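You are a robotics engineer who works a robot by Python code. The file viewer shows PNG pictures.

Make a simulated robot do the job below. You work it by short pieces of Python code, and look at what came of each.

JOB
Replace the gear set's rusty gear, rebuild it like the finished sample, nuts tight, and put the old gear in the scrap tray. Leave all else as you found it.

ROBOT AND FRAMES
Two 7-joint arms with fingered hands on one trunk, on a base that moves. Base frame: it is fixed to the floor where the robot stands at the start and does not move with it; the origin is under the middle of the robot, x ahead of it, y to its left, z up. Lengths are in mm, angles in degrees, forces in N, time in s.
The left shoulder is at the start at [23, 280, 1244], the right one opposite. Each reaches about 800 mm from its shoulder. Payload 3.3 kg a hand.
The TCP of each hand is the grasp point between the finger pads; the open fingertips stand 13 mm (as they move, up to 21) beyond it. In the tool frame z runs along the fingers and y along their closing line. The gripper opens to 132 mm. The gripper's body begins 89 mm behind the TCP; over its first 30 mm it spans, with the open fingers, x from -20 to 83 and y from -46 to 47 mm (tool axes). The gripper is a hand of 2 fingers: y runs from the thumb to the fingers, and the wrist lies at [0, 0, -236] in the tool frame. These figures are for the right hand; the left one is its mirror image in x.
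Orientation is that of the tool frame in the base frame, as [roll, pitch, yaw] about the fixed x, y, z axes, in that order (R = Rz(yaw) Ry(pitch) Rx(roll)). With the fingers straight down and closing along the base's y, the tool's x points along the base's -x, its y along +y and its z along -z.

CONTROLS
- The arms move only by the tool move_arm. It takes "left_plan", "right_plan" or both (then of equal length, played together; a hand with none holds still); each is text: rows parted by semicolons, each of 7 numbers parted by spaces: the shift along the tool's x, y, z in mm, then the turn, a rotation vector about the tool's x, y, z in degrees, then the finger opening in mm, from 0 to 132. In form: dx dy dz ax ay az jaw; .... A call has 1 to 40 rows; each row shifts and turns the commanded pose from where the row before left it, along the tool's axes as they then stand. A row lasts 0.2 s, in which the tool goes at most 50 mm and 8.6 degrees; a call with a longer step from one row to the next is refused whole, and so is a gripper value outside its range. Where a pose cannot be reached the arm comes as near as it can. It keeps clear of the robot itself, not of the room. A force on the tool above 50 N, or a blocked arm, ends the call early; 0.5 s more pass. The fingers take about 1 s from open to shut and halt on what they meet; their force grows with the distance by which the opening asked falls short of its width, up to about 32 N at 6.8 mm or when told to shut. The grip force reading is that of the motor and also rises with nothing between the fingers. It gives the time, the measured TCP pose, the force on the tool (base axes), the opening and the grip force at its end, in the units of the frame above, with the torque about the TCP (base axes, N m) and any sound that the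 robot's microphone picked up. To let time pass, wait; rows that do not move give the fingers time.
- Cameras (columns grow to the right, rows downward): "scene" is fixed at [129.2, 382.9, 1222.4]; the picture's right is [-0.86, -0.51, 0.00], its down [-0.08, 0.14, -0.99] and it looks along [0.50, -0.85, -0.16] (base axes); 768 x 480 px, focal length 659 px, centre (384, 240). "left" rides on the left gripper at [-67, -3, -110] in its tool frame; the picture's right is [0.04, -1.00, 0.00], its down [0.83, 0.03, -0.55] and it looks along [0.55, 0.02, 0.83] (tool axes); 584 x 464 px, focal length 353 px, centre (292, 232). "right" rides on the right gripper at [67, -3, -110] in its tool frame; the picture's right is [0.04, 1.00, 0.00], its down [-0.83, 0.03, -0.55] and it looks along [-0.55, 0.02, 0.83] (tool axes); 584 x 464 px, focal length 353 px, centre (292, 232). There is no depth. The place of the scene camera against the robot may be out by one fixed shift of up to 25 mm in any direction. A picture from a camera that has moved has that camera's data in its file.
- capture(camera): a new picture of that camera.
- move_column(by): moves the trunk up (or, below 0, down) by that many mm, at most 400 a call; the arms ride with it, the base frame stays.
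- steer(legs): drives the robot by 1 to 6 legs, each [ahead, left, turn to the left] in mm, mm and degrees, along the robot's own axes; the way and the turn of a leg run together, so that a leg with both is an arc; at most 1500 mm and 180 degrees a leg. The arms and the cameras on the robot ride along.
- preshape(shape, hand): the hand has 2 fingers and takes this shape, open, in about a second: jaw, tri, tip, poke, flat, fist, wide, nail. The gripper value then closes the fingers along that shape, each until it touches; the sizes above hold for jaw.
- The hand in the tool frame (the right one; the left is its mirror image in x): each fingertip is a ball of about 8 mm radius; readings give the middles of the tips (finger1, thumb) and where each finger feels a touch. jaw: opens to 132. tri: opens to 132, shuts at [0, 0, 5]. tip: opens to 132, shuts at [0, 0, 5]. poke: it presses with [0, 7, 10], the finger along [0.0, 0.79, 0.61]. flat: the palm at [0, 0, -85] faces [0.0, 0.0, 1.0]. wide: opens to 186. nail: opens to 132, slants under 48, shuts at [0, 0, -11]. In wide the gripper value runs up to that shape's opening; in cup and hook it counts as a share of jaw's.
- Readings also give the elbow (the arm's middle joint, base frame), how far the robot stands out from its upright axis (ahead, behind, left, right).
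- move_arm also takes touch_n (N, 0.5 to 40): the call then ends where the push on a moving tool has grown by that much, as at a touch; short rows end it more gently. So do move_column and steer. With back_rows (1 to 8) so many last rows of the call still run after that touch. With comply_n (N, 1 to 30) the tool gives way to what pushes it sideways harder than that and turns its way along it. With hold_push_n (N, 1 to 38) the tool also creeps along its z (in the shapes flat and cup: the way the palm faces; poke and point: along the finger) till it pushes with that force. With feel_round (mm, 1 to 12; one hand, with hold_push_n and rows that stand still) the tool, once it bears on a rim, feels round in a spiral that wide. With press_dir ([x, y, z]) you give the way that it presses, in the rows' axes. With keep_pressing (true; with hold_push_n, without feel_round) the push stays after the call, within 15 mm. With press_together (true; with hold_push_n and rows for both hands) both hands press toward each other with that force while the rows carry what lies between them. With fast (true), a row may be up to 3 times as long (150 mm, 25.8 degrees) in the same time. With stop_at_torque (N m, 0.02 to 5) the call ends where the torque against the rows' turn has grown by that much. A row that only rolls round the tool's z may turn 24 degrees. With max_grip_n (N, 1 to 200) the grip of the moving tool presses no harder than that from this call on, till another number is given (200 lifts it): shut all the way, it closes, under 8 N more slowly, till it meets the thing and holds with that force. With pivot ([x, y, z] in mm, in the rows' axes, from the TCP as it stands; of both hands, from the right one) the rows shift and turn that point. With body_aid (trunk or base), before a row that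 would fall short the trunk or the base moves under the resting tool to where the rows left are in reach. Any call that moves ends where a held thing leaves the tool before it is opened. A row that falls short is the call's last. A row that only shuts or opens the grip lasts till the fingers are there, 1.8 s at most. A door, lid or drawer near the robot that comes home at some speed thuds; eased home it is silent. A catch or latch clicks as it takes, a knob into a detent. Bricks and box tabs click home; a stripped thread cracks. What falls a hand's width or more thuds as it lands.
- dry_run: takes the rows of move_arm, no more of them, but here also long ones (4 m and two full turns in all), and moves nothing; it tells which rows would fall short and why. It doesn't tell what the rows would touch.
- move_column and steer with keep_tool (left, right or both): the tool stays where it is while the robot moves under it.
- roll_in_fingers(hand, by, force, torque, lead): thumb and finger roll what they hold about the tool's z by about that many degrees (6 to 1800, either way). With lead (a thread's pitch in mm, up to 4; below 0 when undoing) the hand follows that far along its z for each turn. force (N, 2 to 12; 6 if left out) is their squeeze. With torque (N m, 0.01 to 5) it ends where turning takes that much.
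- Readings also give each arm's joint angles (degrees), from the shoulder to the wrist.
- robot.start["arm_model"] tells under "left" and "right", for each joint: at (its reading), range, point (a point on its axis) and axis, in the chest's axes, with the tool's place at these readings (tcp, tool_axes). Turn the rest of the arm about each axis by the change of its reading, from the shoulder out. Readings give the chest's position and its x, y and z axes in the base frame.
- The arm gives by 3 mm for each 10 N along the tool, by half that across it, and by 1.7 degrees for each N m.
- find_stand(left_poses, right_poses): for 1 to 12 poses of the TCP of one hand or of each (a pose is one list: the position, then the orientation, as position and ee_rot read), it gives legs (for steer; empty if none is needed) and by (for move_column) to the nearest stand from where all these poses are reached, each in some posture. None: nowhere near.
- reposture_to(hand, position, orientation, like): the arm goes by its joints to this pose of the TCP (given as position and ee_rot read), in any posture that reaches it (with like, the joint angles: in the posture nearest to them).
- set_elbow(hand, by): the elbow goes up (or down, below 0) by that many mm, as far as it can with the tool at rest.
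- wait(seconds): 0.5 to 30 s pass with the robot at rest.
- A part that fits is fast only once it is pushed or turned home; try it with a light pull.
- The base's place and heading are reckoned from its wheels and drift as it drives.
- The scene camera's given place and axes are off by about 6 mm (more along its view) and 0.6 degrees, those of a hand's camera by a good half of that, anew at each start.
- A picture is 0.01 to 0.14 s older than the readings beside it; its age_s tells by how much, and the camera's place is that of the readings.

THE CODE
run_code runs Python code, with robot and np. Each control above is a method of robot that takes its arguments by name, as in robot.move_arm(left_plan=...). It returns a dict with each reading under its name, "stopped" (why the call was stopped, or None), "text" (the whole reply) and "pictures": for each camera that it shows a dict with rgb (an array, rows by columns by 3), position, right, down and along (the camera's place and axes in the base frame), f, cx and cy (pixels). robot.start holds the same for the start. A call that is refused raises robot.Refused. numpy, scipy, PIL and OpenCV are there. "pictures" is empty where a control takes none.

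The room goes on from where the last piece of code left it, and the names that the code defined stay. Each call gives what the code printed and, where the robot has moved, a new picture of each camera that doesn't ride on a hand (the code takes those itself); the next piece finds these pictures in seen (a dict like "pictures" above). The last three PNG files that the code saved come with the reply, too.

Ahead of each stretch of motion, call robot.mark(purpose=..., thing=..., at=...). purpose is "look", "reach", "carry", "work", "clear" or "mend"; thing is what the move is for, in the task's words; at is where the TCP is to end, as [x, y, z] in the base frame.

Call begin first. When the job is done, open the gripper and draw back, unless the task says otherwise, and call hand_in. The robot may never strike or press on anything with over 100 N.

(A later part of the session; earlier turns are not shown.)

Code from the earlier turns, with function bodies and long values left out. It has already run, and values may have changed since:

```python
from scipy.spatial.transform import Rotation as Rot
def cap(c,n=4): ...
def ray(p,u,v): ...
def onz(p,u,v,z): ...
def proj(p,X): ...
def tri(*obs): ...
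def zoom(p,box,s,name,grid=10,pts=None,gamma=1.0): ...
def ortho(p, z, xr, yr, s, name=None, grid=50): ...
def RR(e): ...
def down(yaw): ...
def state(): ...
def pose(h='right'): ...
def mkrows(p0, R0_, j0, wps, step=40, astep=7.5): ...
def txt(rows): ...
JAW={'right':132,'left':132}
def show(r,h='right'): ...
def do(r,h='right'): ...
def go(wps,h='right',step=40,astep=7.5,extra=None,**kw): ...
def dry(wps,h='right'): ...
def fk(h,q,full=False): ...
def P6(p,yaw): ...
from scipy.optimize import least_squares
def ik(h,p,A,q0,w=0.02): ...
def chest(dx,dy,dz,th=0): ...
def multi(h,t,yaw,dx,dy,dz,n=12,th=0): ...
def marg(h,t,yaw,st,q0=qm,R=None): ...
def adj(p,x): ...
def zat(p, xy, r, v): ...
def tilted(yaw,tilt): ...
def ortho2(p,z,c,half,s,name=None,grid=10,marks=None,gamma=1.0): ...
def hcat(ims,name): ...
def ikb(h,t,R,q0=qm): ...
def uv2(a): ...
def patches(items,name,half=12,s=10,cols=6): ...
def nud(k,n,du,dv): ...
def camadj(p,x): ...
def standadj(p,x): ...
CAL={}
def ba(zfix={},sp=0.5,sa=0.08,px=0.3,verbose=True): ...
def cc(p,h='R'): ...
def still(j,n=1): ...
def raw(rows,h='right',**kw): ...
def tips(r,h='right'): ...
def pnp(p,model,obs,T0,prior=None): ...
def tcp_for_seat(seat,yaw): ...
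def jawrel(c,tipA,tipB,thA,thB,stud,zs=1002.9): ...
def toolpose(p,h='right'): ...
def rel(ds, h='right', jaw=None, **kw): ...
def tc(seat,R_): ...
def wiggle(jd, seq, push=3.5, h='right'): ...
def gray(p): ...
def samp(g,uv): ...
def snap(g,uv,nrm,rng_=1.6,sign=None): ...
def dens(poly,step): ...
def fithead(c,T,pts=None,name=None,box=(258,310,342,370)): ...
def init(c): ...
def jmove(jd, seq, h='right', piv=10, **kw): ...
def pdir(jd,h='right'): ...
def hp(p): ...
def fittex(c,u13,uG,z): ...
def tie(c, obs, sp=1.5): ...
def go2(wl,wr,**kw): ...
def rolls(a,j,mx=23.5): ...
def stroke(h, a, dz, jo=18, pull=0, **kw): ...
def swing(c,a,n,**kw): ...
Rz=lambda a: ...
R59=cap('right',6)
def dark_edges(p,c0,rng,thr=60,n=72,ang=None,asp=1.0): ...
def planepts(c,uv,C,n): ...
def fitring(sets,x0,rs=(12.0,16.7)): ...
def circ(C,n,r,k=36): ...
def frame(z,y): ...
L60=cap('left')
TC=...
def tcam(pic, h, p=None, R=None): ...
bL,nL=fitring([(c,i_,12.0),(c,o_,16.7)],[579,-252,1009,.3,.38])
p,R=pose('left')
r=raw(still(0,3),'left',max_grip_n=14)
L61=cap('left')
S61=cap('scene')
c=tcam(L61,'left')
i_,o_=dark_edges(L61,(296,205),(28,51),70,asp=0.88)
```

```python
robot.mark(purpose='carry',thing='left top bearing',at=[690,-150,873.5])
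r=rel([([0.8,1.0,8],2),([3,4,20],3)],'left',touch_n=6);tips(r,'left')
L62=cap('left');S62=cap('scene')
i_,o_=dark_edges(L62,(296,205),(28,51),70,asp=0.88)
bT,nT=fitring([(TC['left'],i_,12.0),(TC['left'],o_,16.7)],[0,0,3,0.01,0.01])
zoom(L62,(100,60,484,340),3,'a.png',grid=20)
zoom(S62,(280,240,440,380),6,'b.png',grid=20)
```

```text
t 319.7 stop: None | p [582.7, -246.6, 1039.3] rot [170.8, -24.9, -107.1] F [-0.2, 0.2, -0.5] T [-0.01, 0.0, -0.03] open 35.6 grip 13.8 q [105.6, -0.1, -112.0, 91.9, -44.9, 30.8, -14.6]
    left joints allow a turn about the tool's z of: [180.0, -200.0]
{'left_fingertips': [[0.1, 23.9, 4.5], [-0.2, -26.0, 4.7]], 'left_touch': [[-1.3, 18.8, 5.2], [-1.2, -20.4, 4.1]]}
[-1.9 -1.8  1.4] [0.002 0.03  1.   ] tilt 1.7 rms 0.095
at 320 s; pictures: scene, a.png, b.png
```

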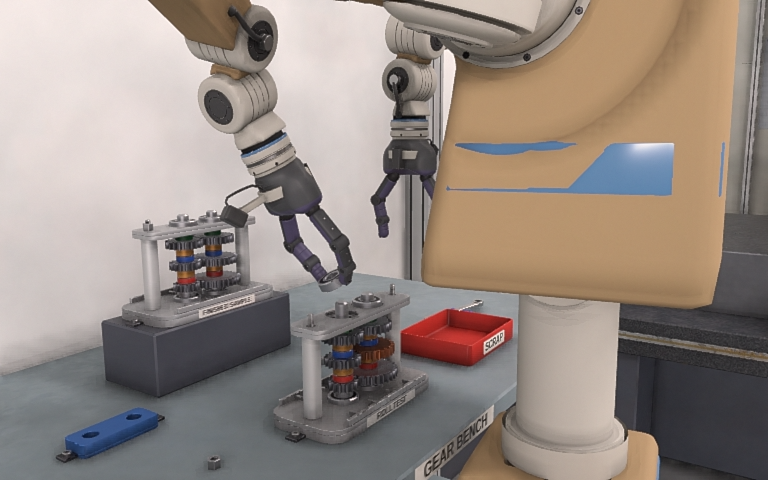

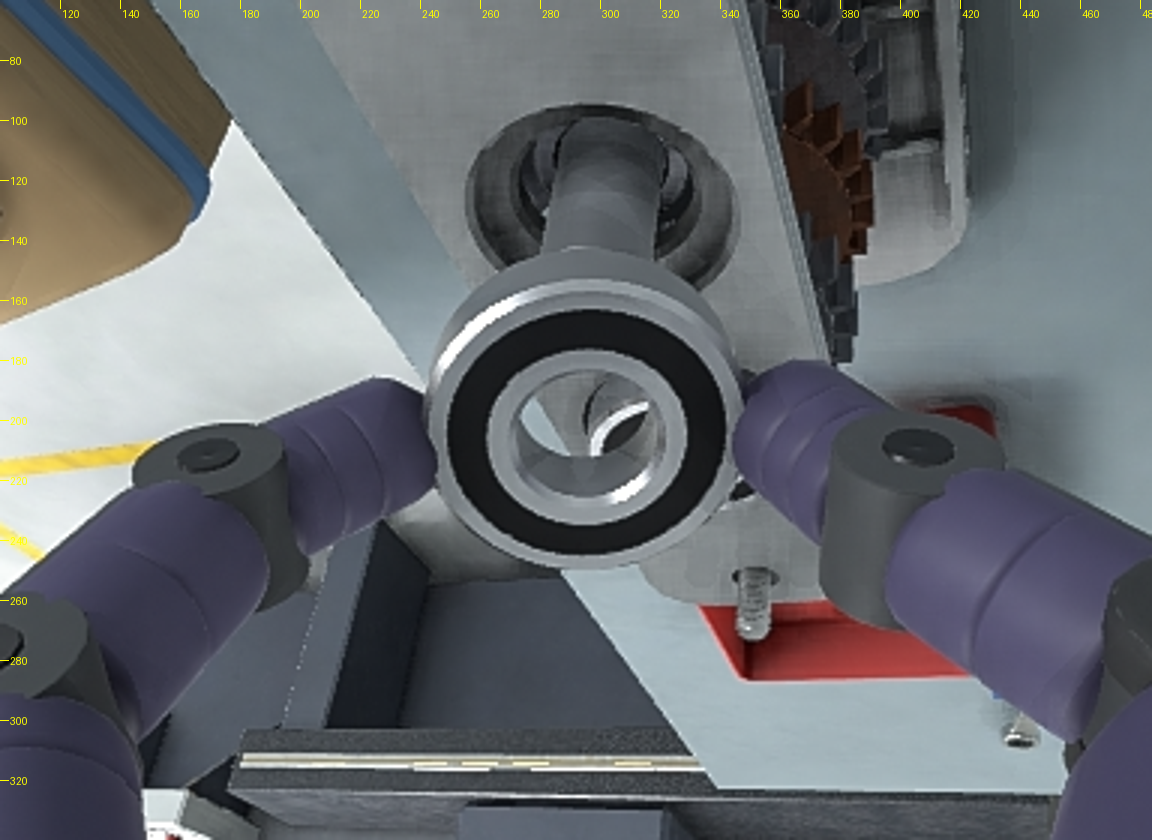

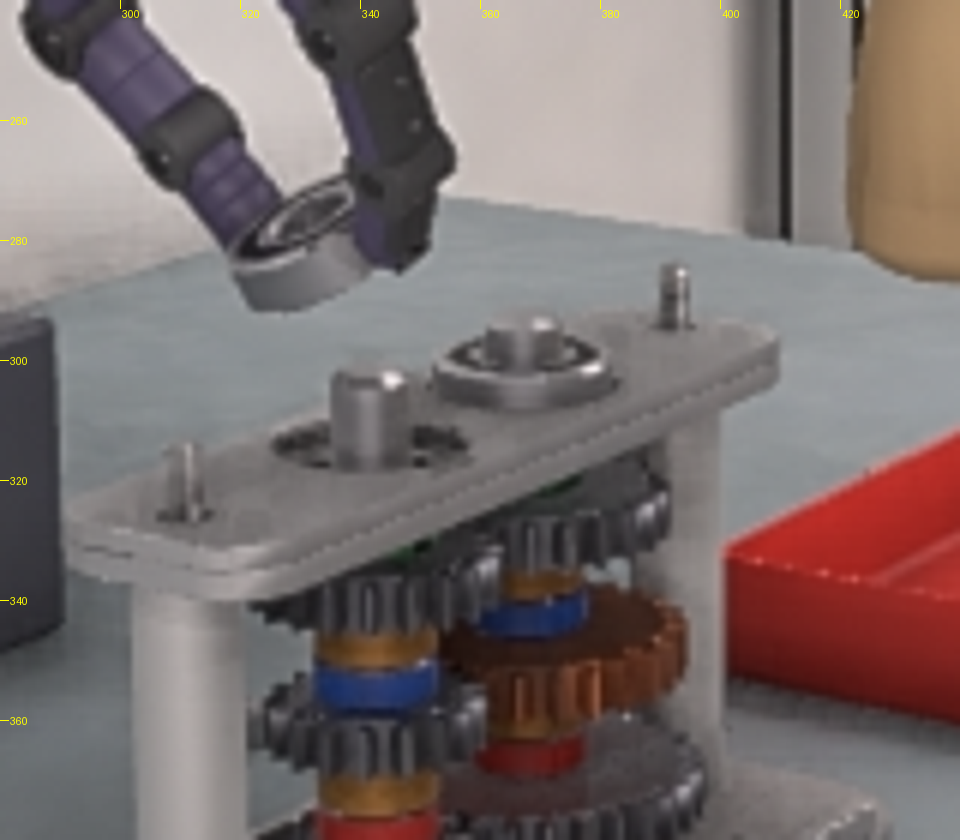

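```python
BLp=np.array([685,-140,873.5]);RBp=down(86.7)
robot.mark(purpose='carry',thing='left top bearing',at=BLp.tolist())
p,R=pose('left')
from scipy.spatial.transform import Slerp
def sl(A,B,t): return Slerp([0,1],Rot.concatenate([A,B]))([t])[0]
wl=[((660,-175,1030),sl(R,RBp,.55),0),((683,-143,960),RBp,0),(BLp+[0,0,14],RBp,0,30)]
RbR=down(131.7)
wr=[((600,-420,1050),down(105),62,30),((572,-312,1030),RbR,47,25)]
r=go2(wl,wr);tips(r,'left');tips(r,'right')
L63=cap('left');R63=cap('right');S63=cap('scene')
zoom(L63,(0,0,584,464),1.5,'a.png',grid=50)
zoom(R63,(100,60,484,340),3,'b.png',grid=20,pts=proj(tcam(R63,'right'),circ(np.array([572.1,-311.8,995.5]),np.array([0,0,1.]),16.7)))
zoom(S63,(290,220,430,340),7,'c.png',grid=20)
```

```text
t 322.8 stop: None | p [685.4, -140.7, 889.2] rot [179.8, 0.2, -93.4] F [-0.8, 0.3, -0.5] T [0.03, -0.02, -0.03] open 35.3 grip 14.0 q [89.1, -9.4, -125.0, 65.2, -57.4, 12.7, -20.9]
    left joints allow a turn about the tool's z of: [160.0, -210.0] / right joints allow a turn about the tool's z of: [180.0, -160.0]
t 322.8 stop: None | p [571.0, -313.6, 1029.5] rot [-179.8, 0.2, -48.0] F [0.2, -0.3, 0.7] T [0.04, 0.04, -0.02] open 47.8 grip 0.1 q [111.4, 6.2, -108.3, 122.7, -65.6, 9.0, -10.5]
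    left joints allow a turn about the tool's z of: [160.0, -210.0] / right joints allow a turn about the tool's z of: [180.0, -160.0]
{'left_fingertips': [[0.1, 23.9, 4.5], [-0.2, -26.0, 4.7]], 'left_touch': [[-0.5, 19.1, 5.3], [-0.7, -20.6, 4.3]]}
{'right_fingertips': [[-0.4, 31.1, -9.7], [-0.2, -31.7, -11.6]]}
at 323 s; pictures: scene, a.png, b.png, c.png
```

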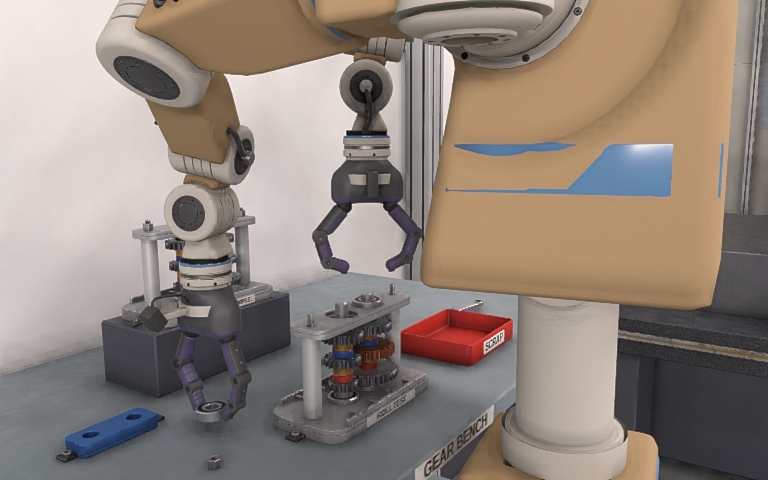

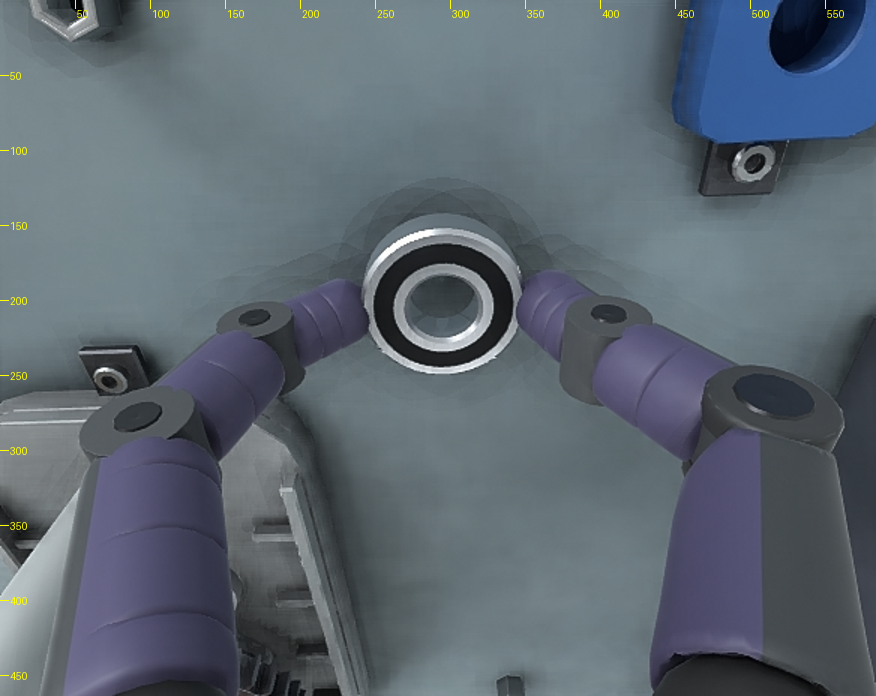

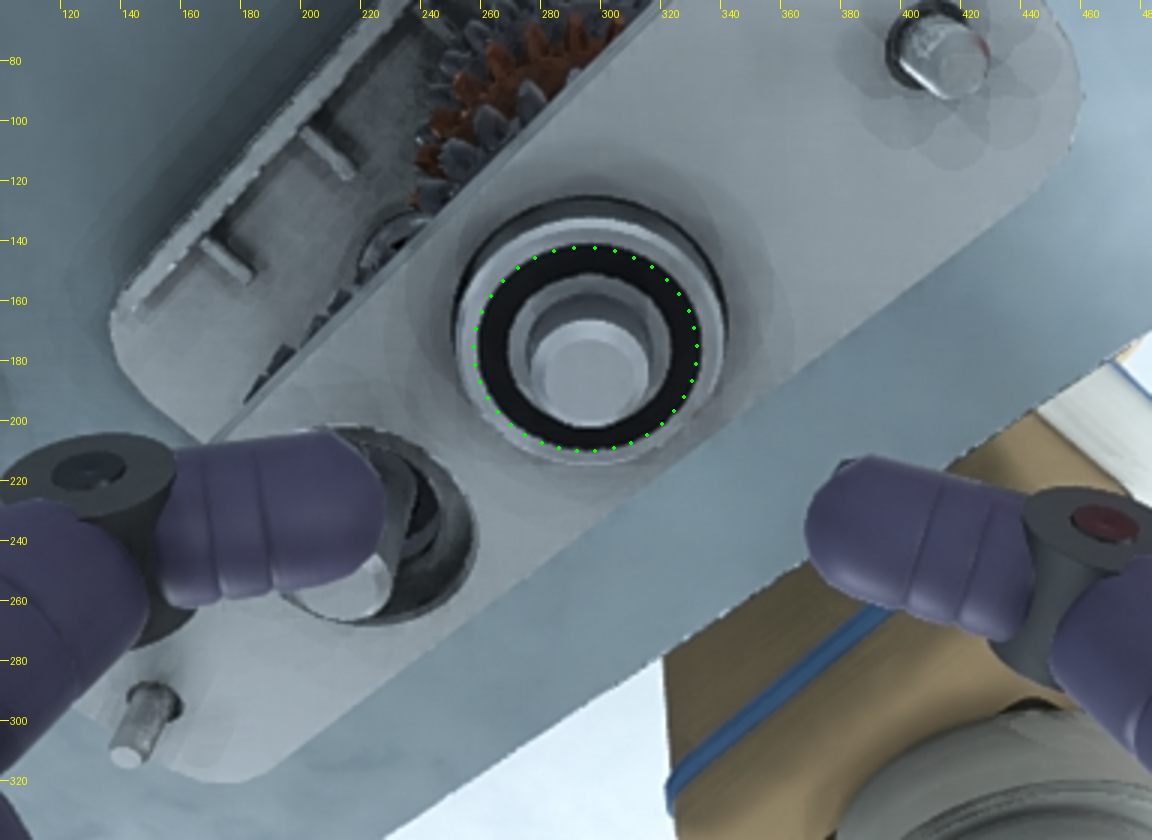

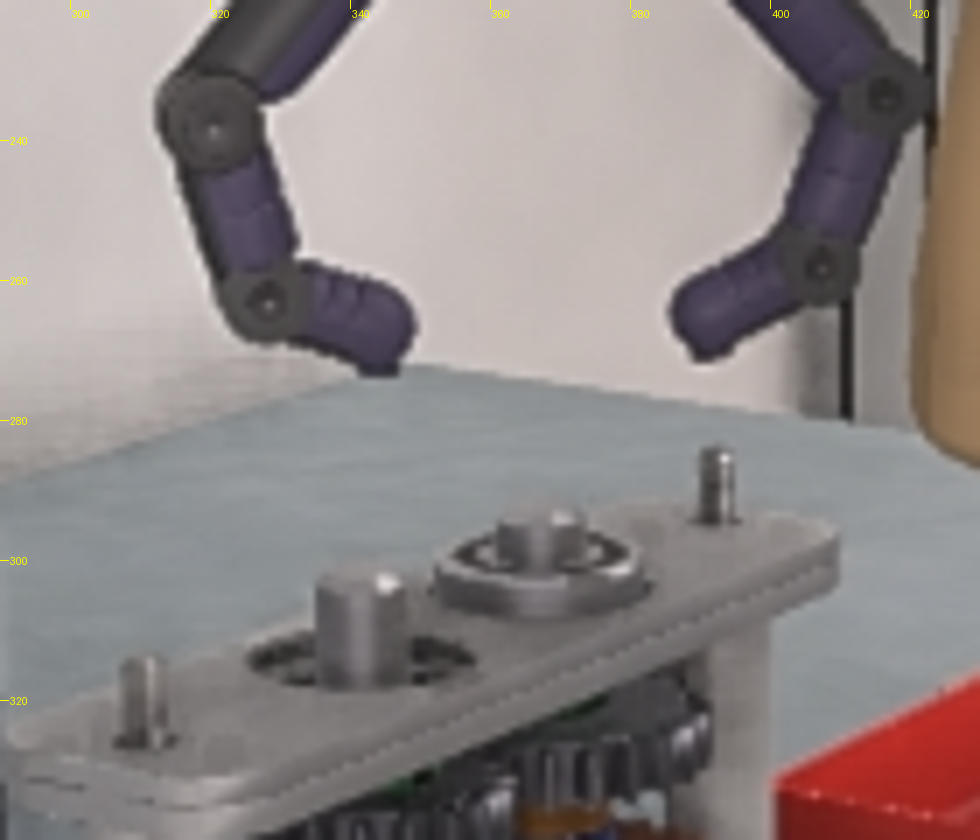

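```python
r=rel([([0,0,-10],2),([0,0,-9],4)],'left',touch_n=2.5)
BLpark=pose('left')
i_,o_=dark_edges(R63,(296,176),(23,41),70,asp=0.9,ang=lambda a: not 50<a<130)
bT,nT=fitring([(TC['right'],i_,12.0),(TC['right'],o_,16.7)],[0,0,34,0.01,0.01])
P=planepts(TC['right'],o_,np.array([0,0,34.]),np.array([0,0,1.]))
s=least_squares(lambda x: np.hypot(*(P[:,:2]-x[:2]).T)-x[2],[0,0,16],loss='soft_l1',f_scale=.1);print(s.x)
L64=cap('left');zoom(L64,(100,60,484,340),3,'a.png',grid=20)
```

```text
t 324.4 stop: stopped in row 6 (left hand): the force on the tool changed by as much as was asked; the commanded pose now lies on the row's line, as far along as the tool got | p [685.9, -141.6, 873.7] rot [179.8, 0.2, -93.4] F [-0.3, 0.3, 0.1] T [-0.03, 0.02, 0.01] open 35.7 grip 14.2 q [85.3, -9.9, -122.9, 61.0, -59.3, 10.4, -24.4]
    left joints allow a turn about the tool's z of: [160.0, -220.0] / stopped in row 6 (left hand): the force on the tool changed by as much as was asked; the commanded pose now lies on the row's line, as far along as the tool got
[ 0.5 -1.3 32.7] [ 0.    -0.001  1.   ] tilt 0.1 rms 0.106
[-0.042 -1.268 16.789]
at 324 s; pictures: scene, a.png
```

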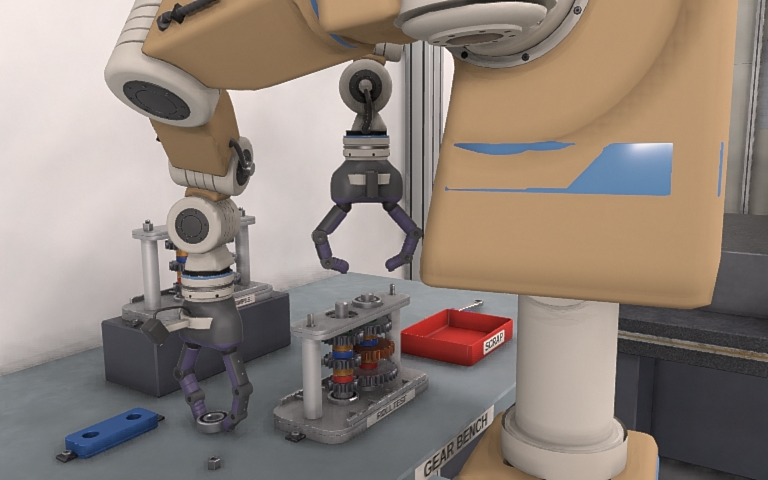

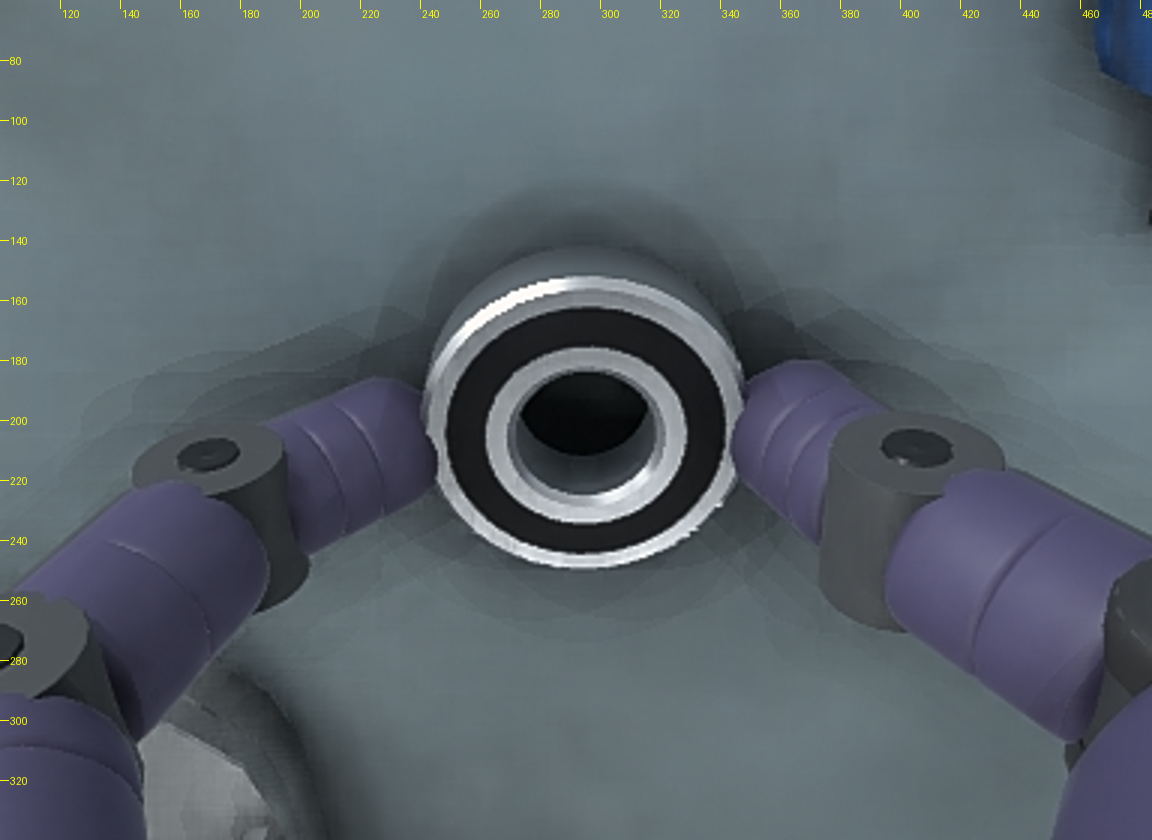

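```python
robot.mark(purpose='reach',thing='right top bearing',at=[572,-312,986])
a=still(54,2)+[[0,0,-6,0,0,0,54]]*5
b=[[0.1,-0.45,11,0,0,0,47]]*3+[[0,0,3.2,0,0,0,47]]*4
r=robot.move_arm(left_plan=txt(a),right_plan=txt(b),touch_n=2.5);JAW['left']=54;JAW['right']=47;do(r,'left');show(r,'right');tips(r,'right')
R65=cap('right');S65=cap('scene')
i_,o_=dark_edges(R65,(299,218),(28,54),70,asp=0.85,ang=lambda a: not 50<a<130)
bT,nT=fitring([(TC['right'],i_,12.0),(TC['right'],o_,16.7)],[0,0,-9,0.01,0.01])
zoom(R65,(100,60,484,340),3,'a.png',grid=20);zoom(S65,(310,260,420,340),9,'c.png',grid=20)
```

```text
t 325.4 stop: stopped in row 1 (left hand): the force on the tool changed by as much as was asked; the commanded pose now lies on the row's line, as far along as the tool got | p [685.8, -140.0, 872.7] rot [179.8, 0.2, -93.4] F [-0.3, 0.5, 1.3] T [0.0, 0.01, 0.0] open 58.4 grip 0.0 q [85.3, -9.7, -123.0, 60.9, -59.2, 10.5, -24.6]
    left joints allow a turn about the tool's z of: [160.0, -220.0] / right joints allow a turn about the tool's z of: [180.0, -160.0] / stopped in row 1 (left hand): the force on the tool changed by as much as was asked; the commanded pose now lies on the row's line, as far along as the tool got
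t 325.4 stop: stopped in row 1 (left hand): the force on the tool changed by as much as was asked; the commanded pose now lies on the row's line, as far along as the tool got | p [571.5, -312.3, 1025.8] rot [-179.8, 0.2, -48.0] F [-0.1, 0.0, -0.4] T [-0.01, -0.02, -0.01] open 47.8 grip 0.1 q [110.7, 6.0, -108.6, 122.5, -65.5, 8.4, -10.6]
    left joints allow a turn about the tool's z of: [160.0, -220.0] / right joints allow a turn about the tool's z of: [180.0, -160.0] / stopped in row 1 (left hand): the force on the tool changed by as much as was asked; the commanded pose now lies on the row's line, as far along as the tool got
{'right_fingertips': [[-0.4, 31.1, -9.7], [-0.2, -31.7, -11.6]]}
[ -1.5 -12.    7.1] [-0.425  0.905  0.002] tilt 89.9 rms 1.711
at 325 s; pictures: scene, a.png, c.png
```

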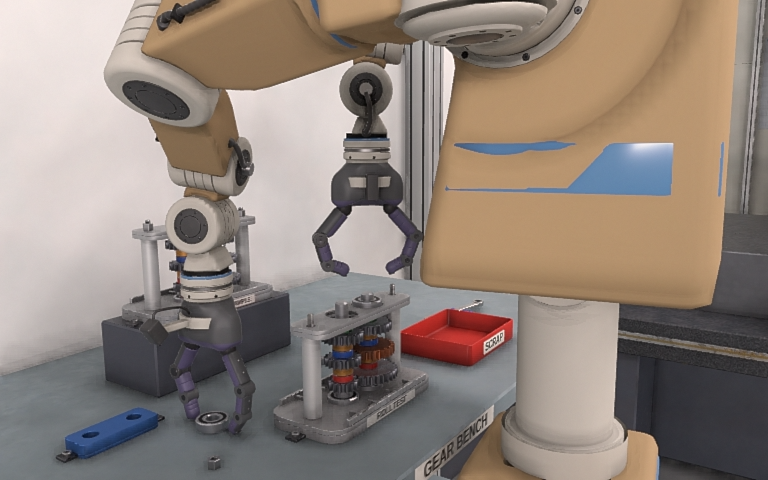

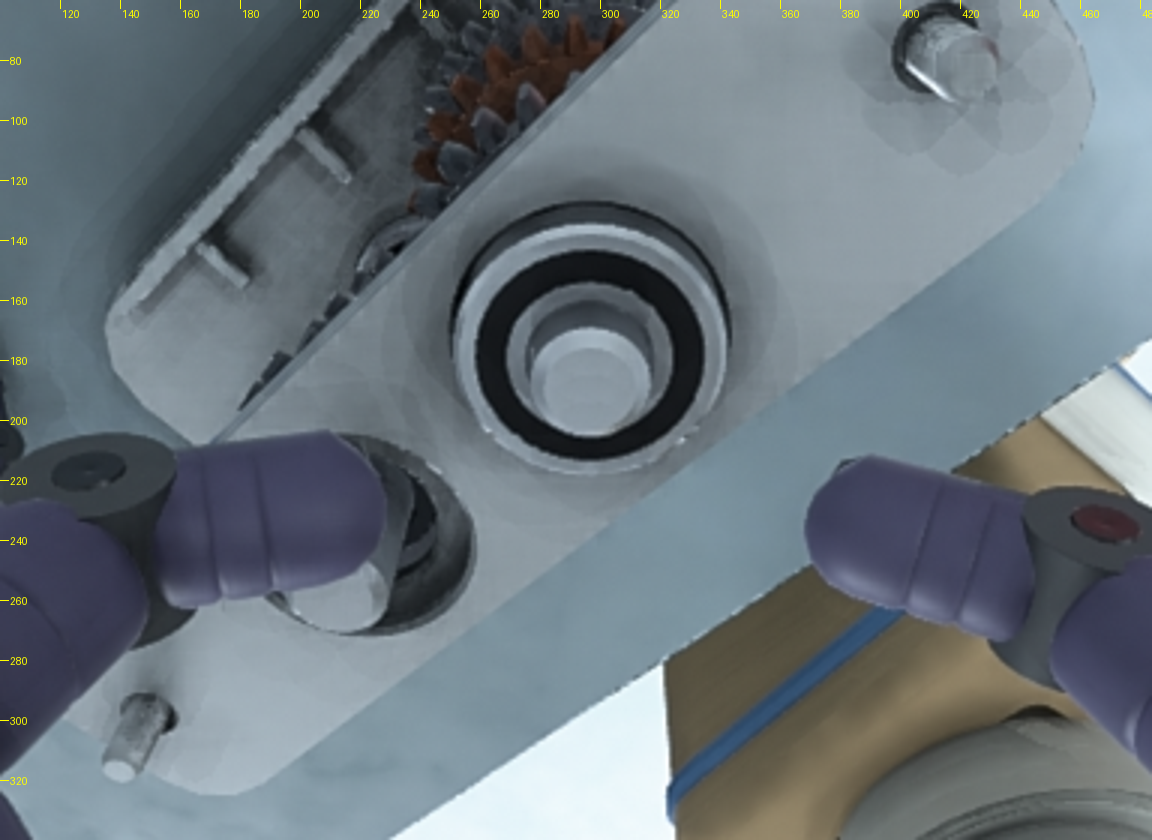

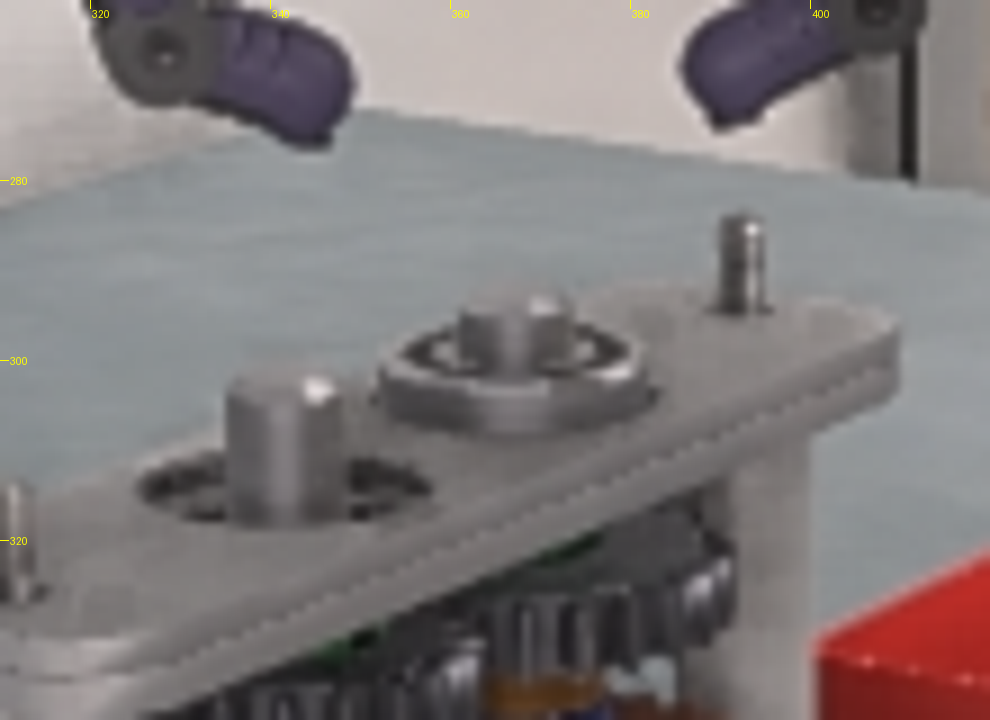

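```python
i_,o_=dark_edges(R65,(297,178),(23,42),70,asp=0.9,ang=lambda a: not 50<a<130)
bT,nT=fitring([(TC['right'],i_,12.0),(TC['right'],o_,16.7)],[0,0,30,0.01,0.01])
a=[[0,0,-14,0,0,0,58]]*3
b=[[bT[0]/3*0.6,bT[1]/3,10,0,0,0,47]]*3
r=robot.move_arm(left_plan=txt(a),right_plan=txt(b));JAW['left']=58;JAW['right']=47;do(r,'left')
r=raw([[0,0,3.3,0,0,0,47]]*4,'right',touch_n=3);tips(r,'right')
R66=cap('right');S66=cap('scene')
i_,o_=dark_edges(R66,(299,226),(28,56),70,asp=0.82,ang=lambda a: not 50<a<130)
bT,nT=fitring([(TC['right'],i_,12.0),(TC['right'],o_,16.7)],[0,0,-9,0.01,0.01])
zoom(R66,(100,60,484,340),3,'a.png',grid=20);zoom(S66,(310,260,420,340),9,'c.png',grid=20)
```

```text
[ 0.7 -1.3 29.3] [-0.     0.003  1.   ] tilt 0.2 rms 0.117
t 326.5 stop: None | p [687.5, -142.6, 915.8] rot [179.8, 0.1, -93.4] F [1.4, 0.1, -0.6] T [0.0, 0.01, -0.02] open 59.0 grip 0.1 q [90.9, -7.6, -118.9, 67.3, -63.2, 11.3, -22.2]
    left joints allow a turn about the tool's z of: [170.0, -210.0] / right joints allow a turn about the tool's z of: [180.0, -160.0]
t 328.1 stop: stopped in row 4 (right hand): the force on the tool changed by as much as was asked; the commanded pose now lies on the row's line, as far along as the tool got | p [572.0, -310.9, 985.8] rot [-179.9, 0.1, -48.1] F [-0.5, 0.3, 0.9] T [0.02, 0.02, -0.02] open 48.6 grip 0.0 q [104.8, 4.3, -112.7, 119.6, -64.3, 2.1, -12.7]
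    right joints allow a turn about the tool's z of: [190.0, -160.0] / stopped in row 4 (right hand): the force on the tool changed by as much as was asked; the commanded pose now lies on the row's line, as far along as the tool got
{'right_fingertips': [[0.2, 31.5, -11.0], [0.0, -33.7, -11.2]]}
[  0.7   0.1 -10.7] [0.005 0.003 1.   ] tilt 0.3 rms 0.105
at 328 s; pictures: scene, a.png, c.png
```

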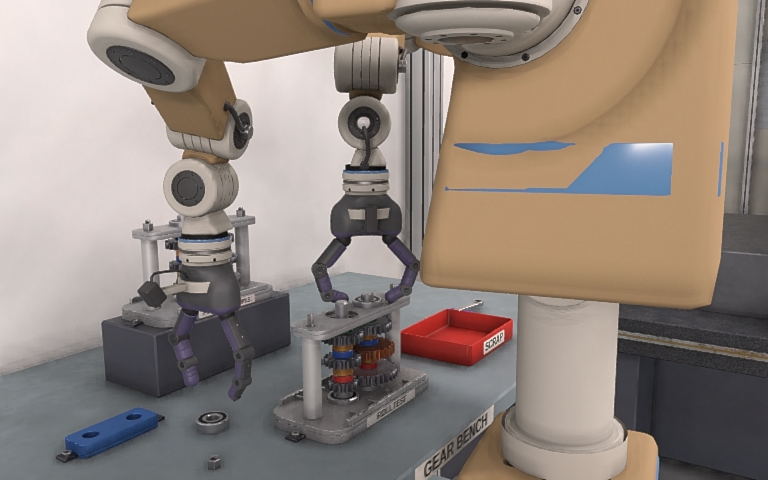

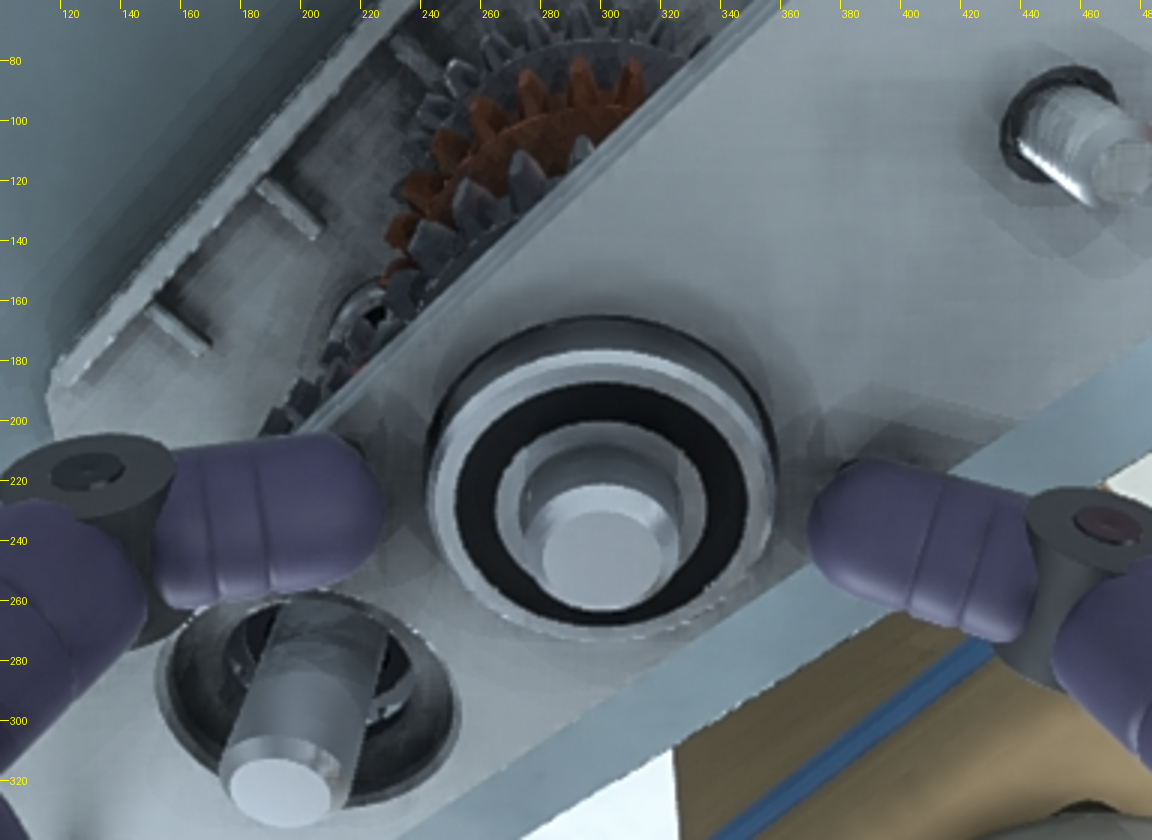

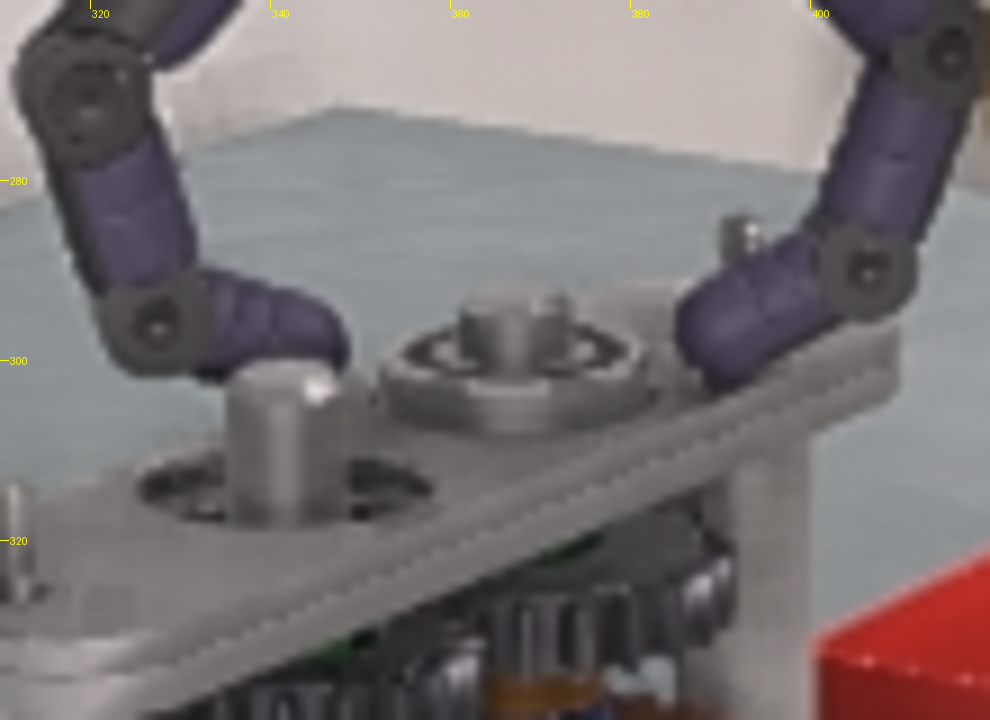

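```python
r=raw(still(0,3),'right',max_grip_n=9,hold_push_n=3);tips(r,'right')
R67=cap('right')
i_,o_=dark_edges(R67,(299,228),(28,56),70,asp=0.82,ang=lambda a: not 50<a<130)
bT,nT=fitring([(TC['right'],i_,12.0),(TC['right'],o_,16.7)],[0,0,-9,0.01,0.01])
zoom(R67,(100,60,484,340),3,'a.png',grid=20)
if 30<r['right_opening']<42:
    robot.mark(purpose='carry',thing='right top bearing',at=[690,-300,860])
    r=raw([[0,0,-5,0,0,0,0]]*2+[[0,0,-8,0,0,0,0]]*3,'right',touch_n=6);tips(r,'right')
    R68=cap('right');S68=cap('scene')
    zoom(R68,(100,60,484,340),3,'b.png',grid=20);zoom(S68,(310,240,420,340),9,'c.png',grid=20)
```

```text
t 330.1 stop: None | p [571.7, -311.0, 985.6] rot [-179.8, 0.1, -48.1] F [-1.3, -0.3, 4.1] T [-0.02, 0.0, 0.02] open 34.0 grip 4.9 q [104.7, 4.4, -112.7, 119.6, -64.3, 2.0, -12.7]
    right joints allow a turn about the tool's z of: [190.0, -160.0]
{'right_fingertips': [[-0.3, 23.8, -12.0], [0.3, -26.1, -11.7]], 'right_touch': [[-0.3, 19.3, -8.2], [0.5, -19.7, -7.8]]}
[  1.2  -0.7 -11.3] [0.01  0.006 1.   ] tilt 0.7 rms 0.1
t 331.8 stop: None | p [572.6, -312.8, 1018.9] rot [-179.8, 0.1, -48.0] F [-0.1, -0.6, -1.4] T [-0.03, -0.04, -0.02] open 31.3 grip 9.4 q [109.2, 5.9, -108.8, 121.9, -66.0, 7.1, -11.2]
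    right joints allow a turn about the tool's z of: [180.0, -160.0]
{'right_fingertips': [[0.3, 24.7, -11.2], [0.5, -25.3, -10.5]], 'right_touch': [[0.3, 19.0, -4.3], [-0.7, -19.5, -2.5]]}
at 332 s; pictures: scene, a.png, b.png, c.png
```

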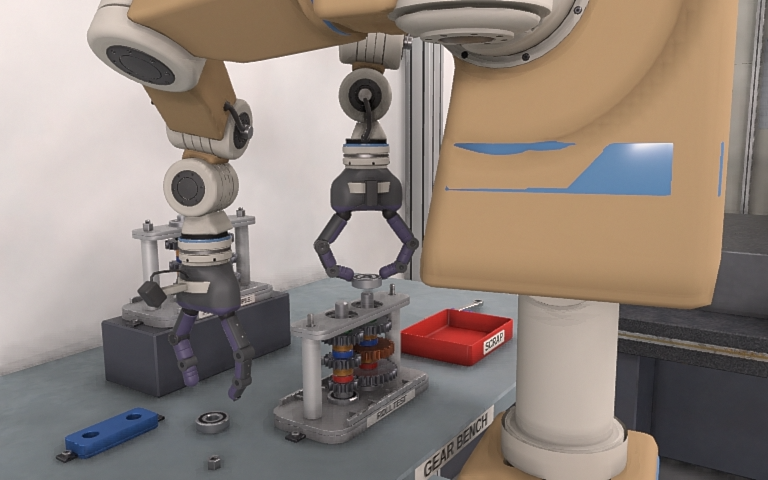

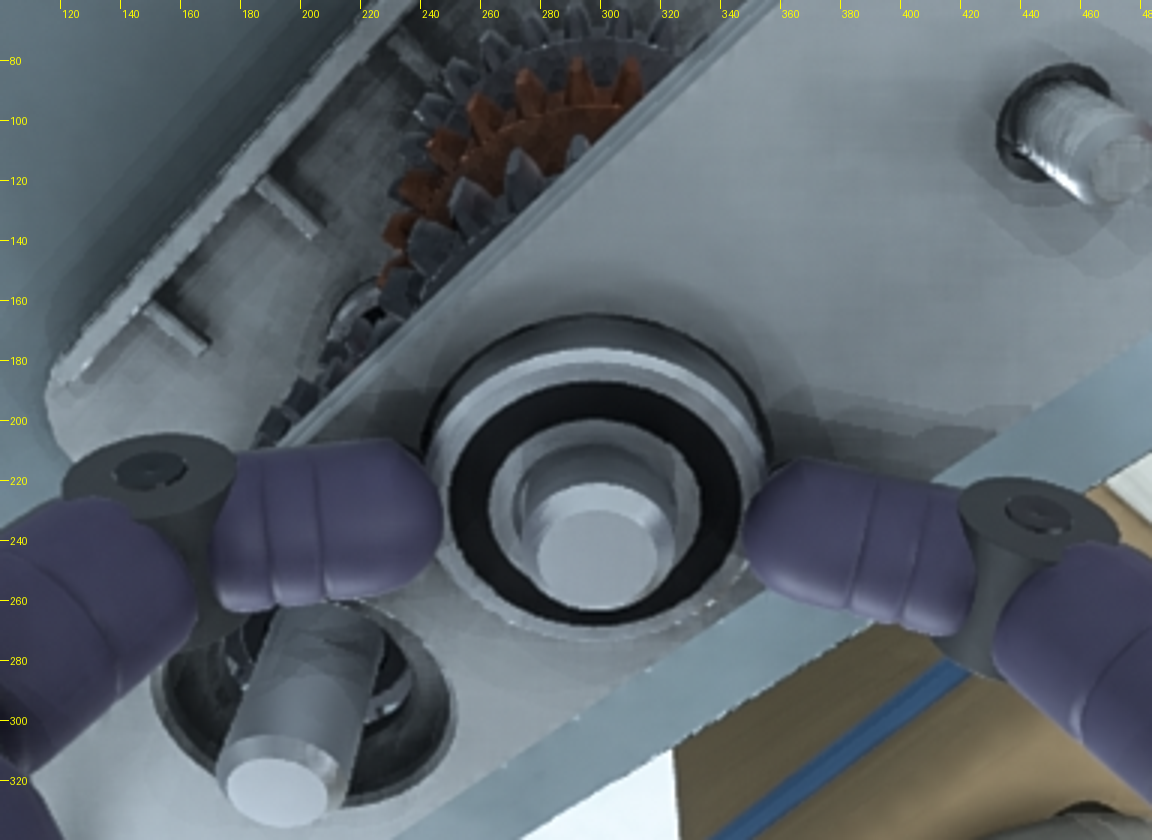

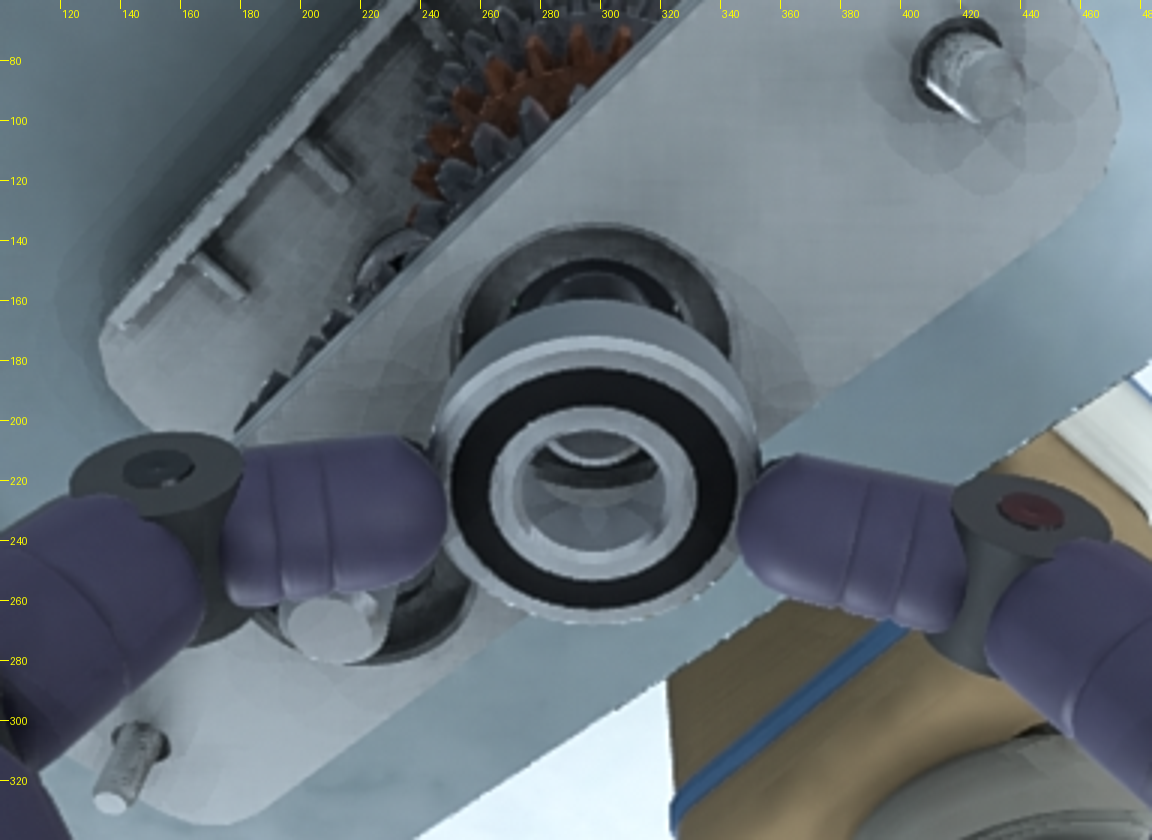

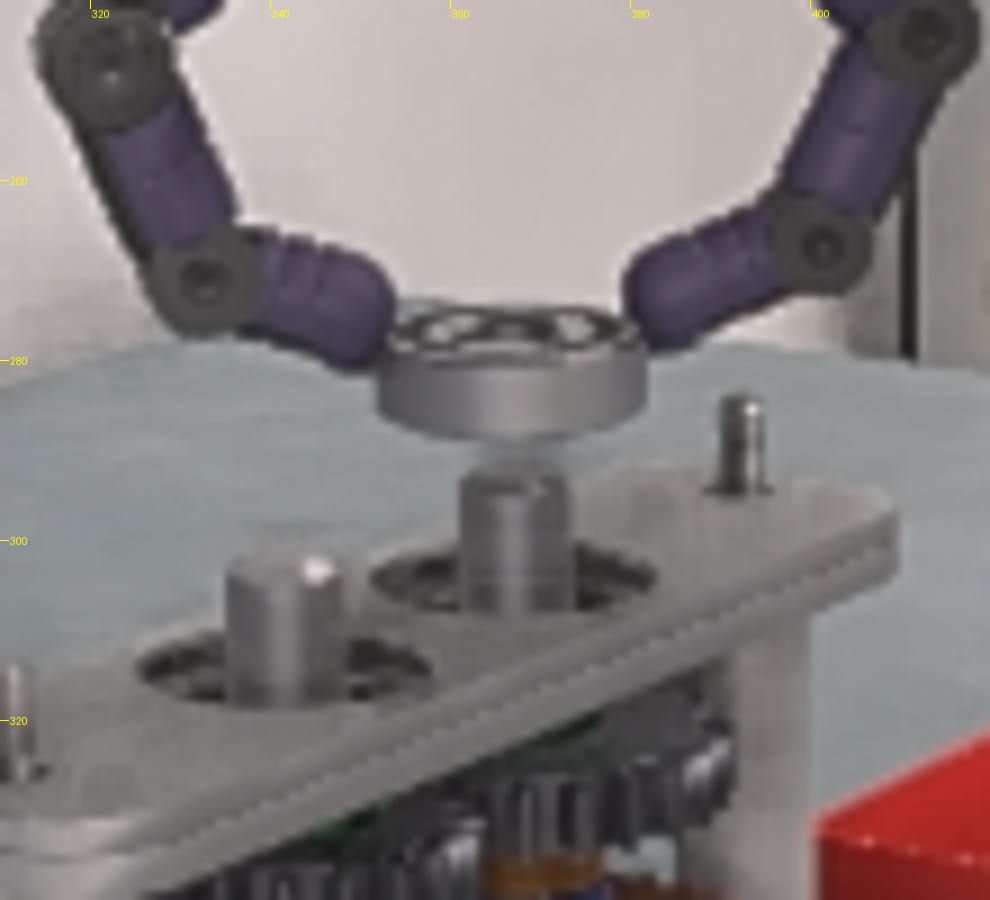

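```python
i_,o_=dark_edges(R68,(298,222),(28,56),70,asp=0.84)
bT,nT=fitring([(TC['right'],i_,12.0),(TC['right'],o_,16.7)],[0,0,-9,0.01,0.01])
zc=860+12+bT[2];print(zc)
BRp=np.array([712,-305,zc]);robot.mark(purpose='carry',thing='right top bearing',at=BRp.round(1).tolist())
r=go([((600,-311,1026),RbR,0,20),((680,-307,1015),RbR,0,30),((710,-305,960),RbR,0,35),(BRp+[0,0,12],RbR,0,28)]);tips(r)
if r['stopped'] is None:
    r=rel([([0,0,-7],2),([0,0,-9],4)],touch_n=2);tips(r)
BRpark=pose('right')
R69=cap('right');zoom(R69,(100,60,484,340),3,'b.png',grid=20)
```

```text
[ 1.4 -0.9 -8.4] [0.017 0.015 1.   ] tilt 1.3 rms 0.137
863.5998737682525
t 334.5 stop: None | p [710.2, -304.8, 876.2] rot [-180.0, 0.1, -48.4] F [0.7, 0.3, -0.4] T [0.02, 0.01, -0.03] open 31.3 grip 8.9 q [89.4, -2.3, -128.1, 70.8, -53.3, 10.6, -48.3]
    right joints allow a turn about the tool's z of: [240.0, -130.0]
{'right_fingertips': [[0.3, 24.7, -11.2], [0.5, -25.3, -10.5]], 'right_touch': [[0.1, 19.3, -2.8], [-0.3, -19.2, -3.1]]}
t 335.9 stop: stopped in row 5 (right hand): the force on the tool changed by as much as was asked; the commanded pose now lies on the row's line, as far along as the tool got | p [710.3, -304.0, 865.5] rot [-180.0, 0.1, -48.4] F [-0.5, -0.3, -1.4] T [0.0, -0.01, -0.02] open 31.3 grip 8.7 q [88.0, -2.9, -128.7, 68.9, -52.5, 10.5, -49.1]
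    right joints allow a turn about the tool's z of: [250.0, -130.0] / stopped in row 5 (right hand): the force on the tool changed by as much as was asked; the commanded pose now lies on the row's line, as far along as the tool got
{'right_fingertips': [[0.3, 24.7, -11.2], [0.5, -25.3, -10.5]], 'right_touch': [[-0.4, 19.1, -3.4], [1.0, -19.7, -2.6]]}
at 336 s; pictures: scene, b.png
```

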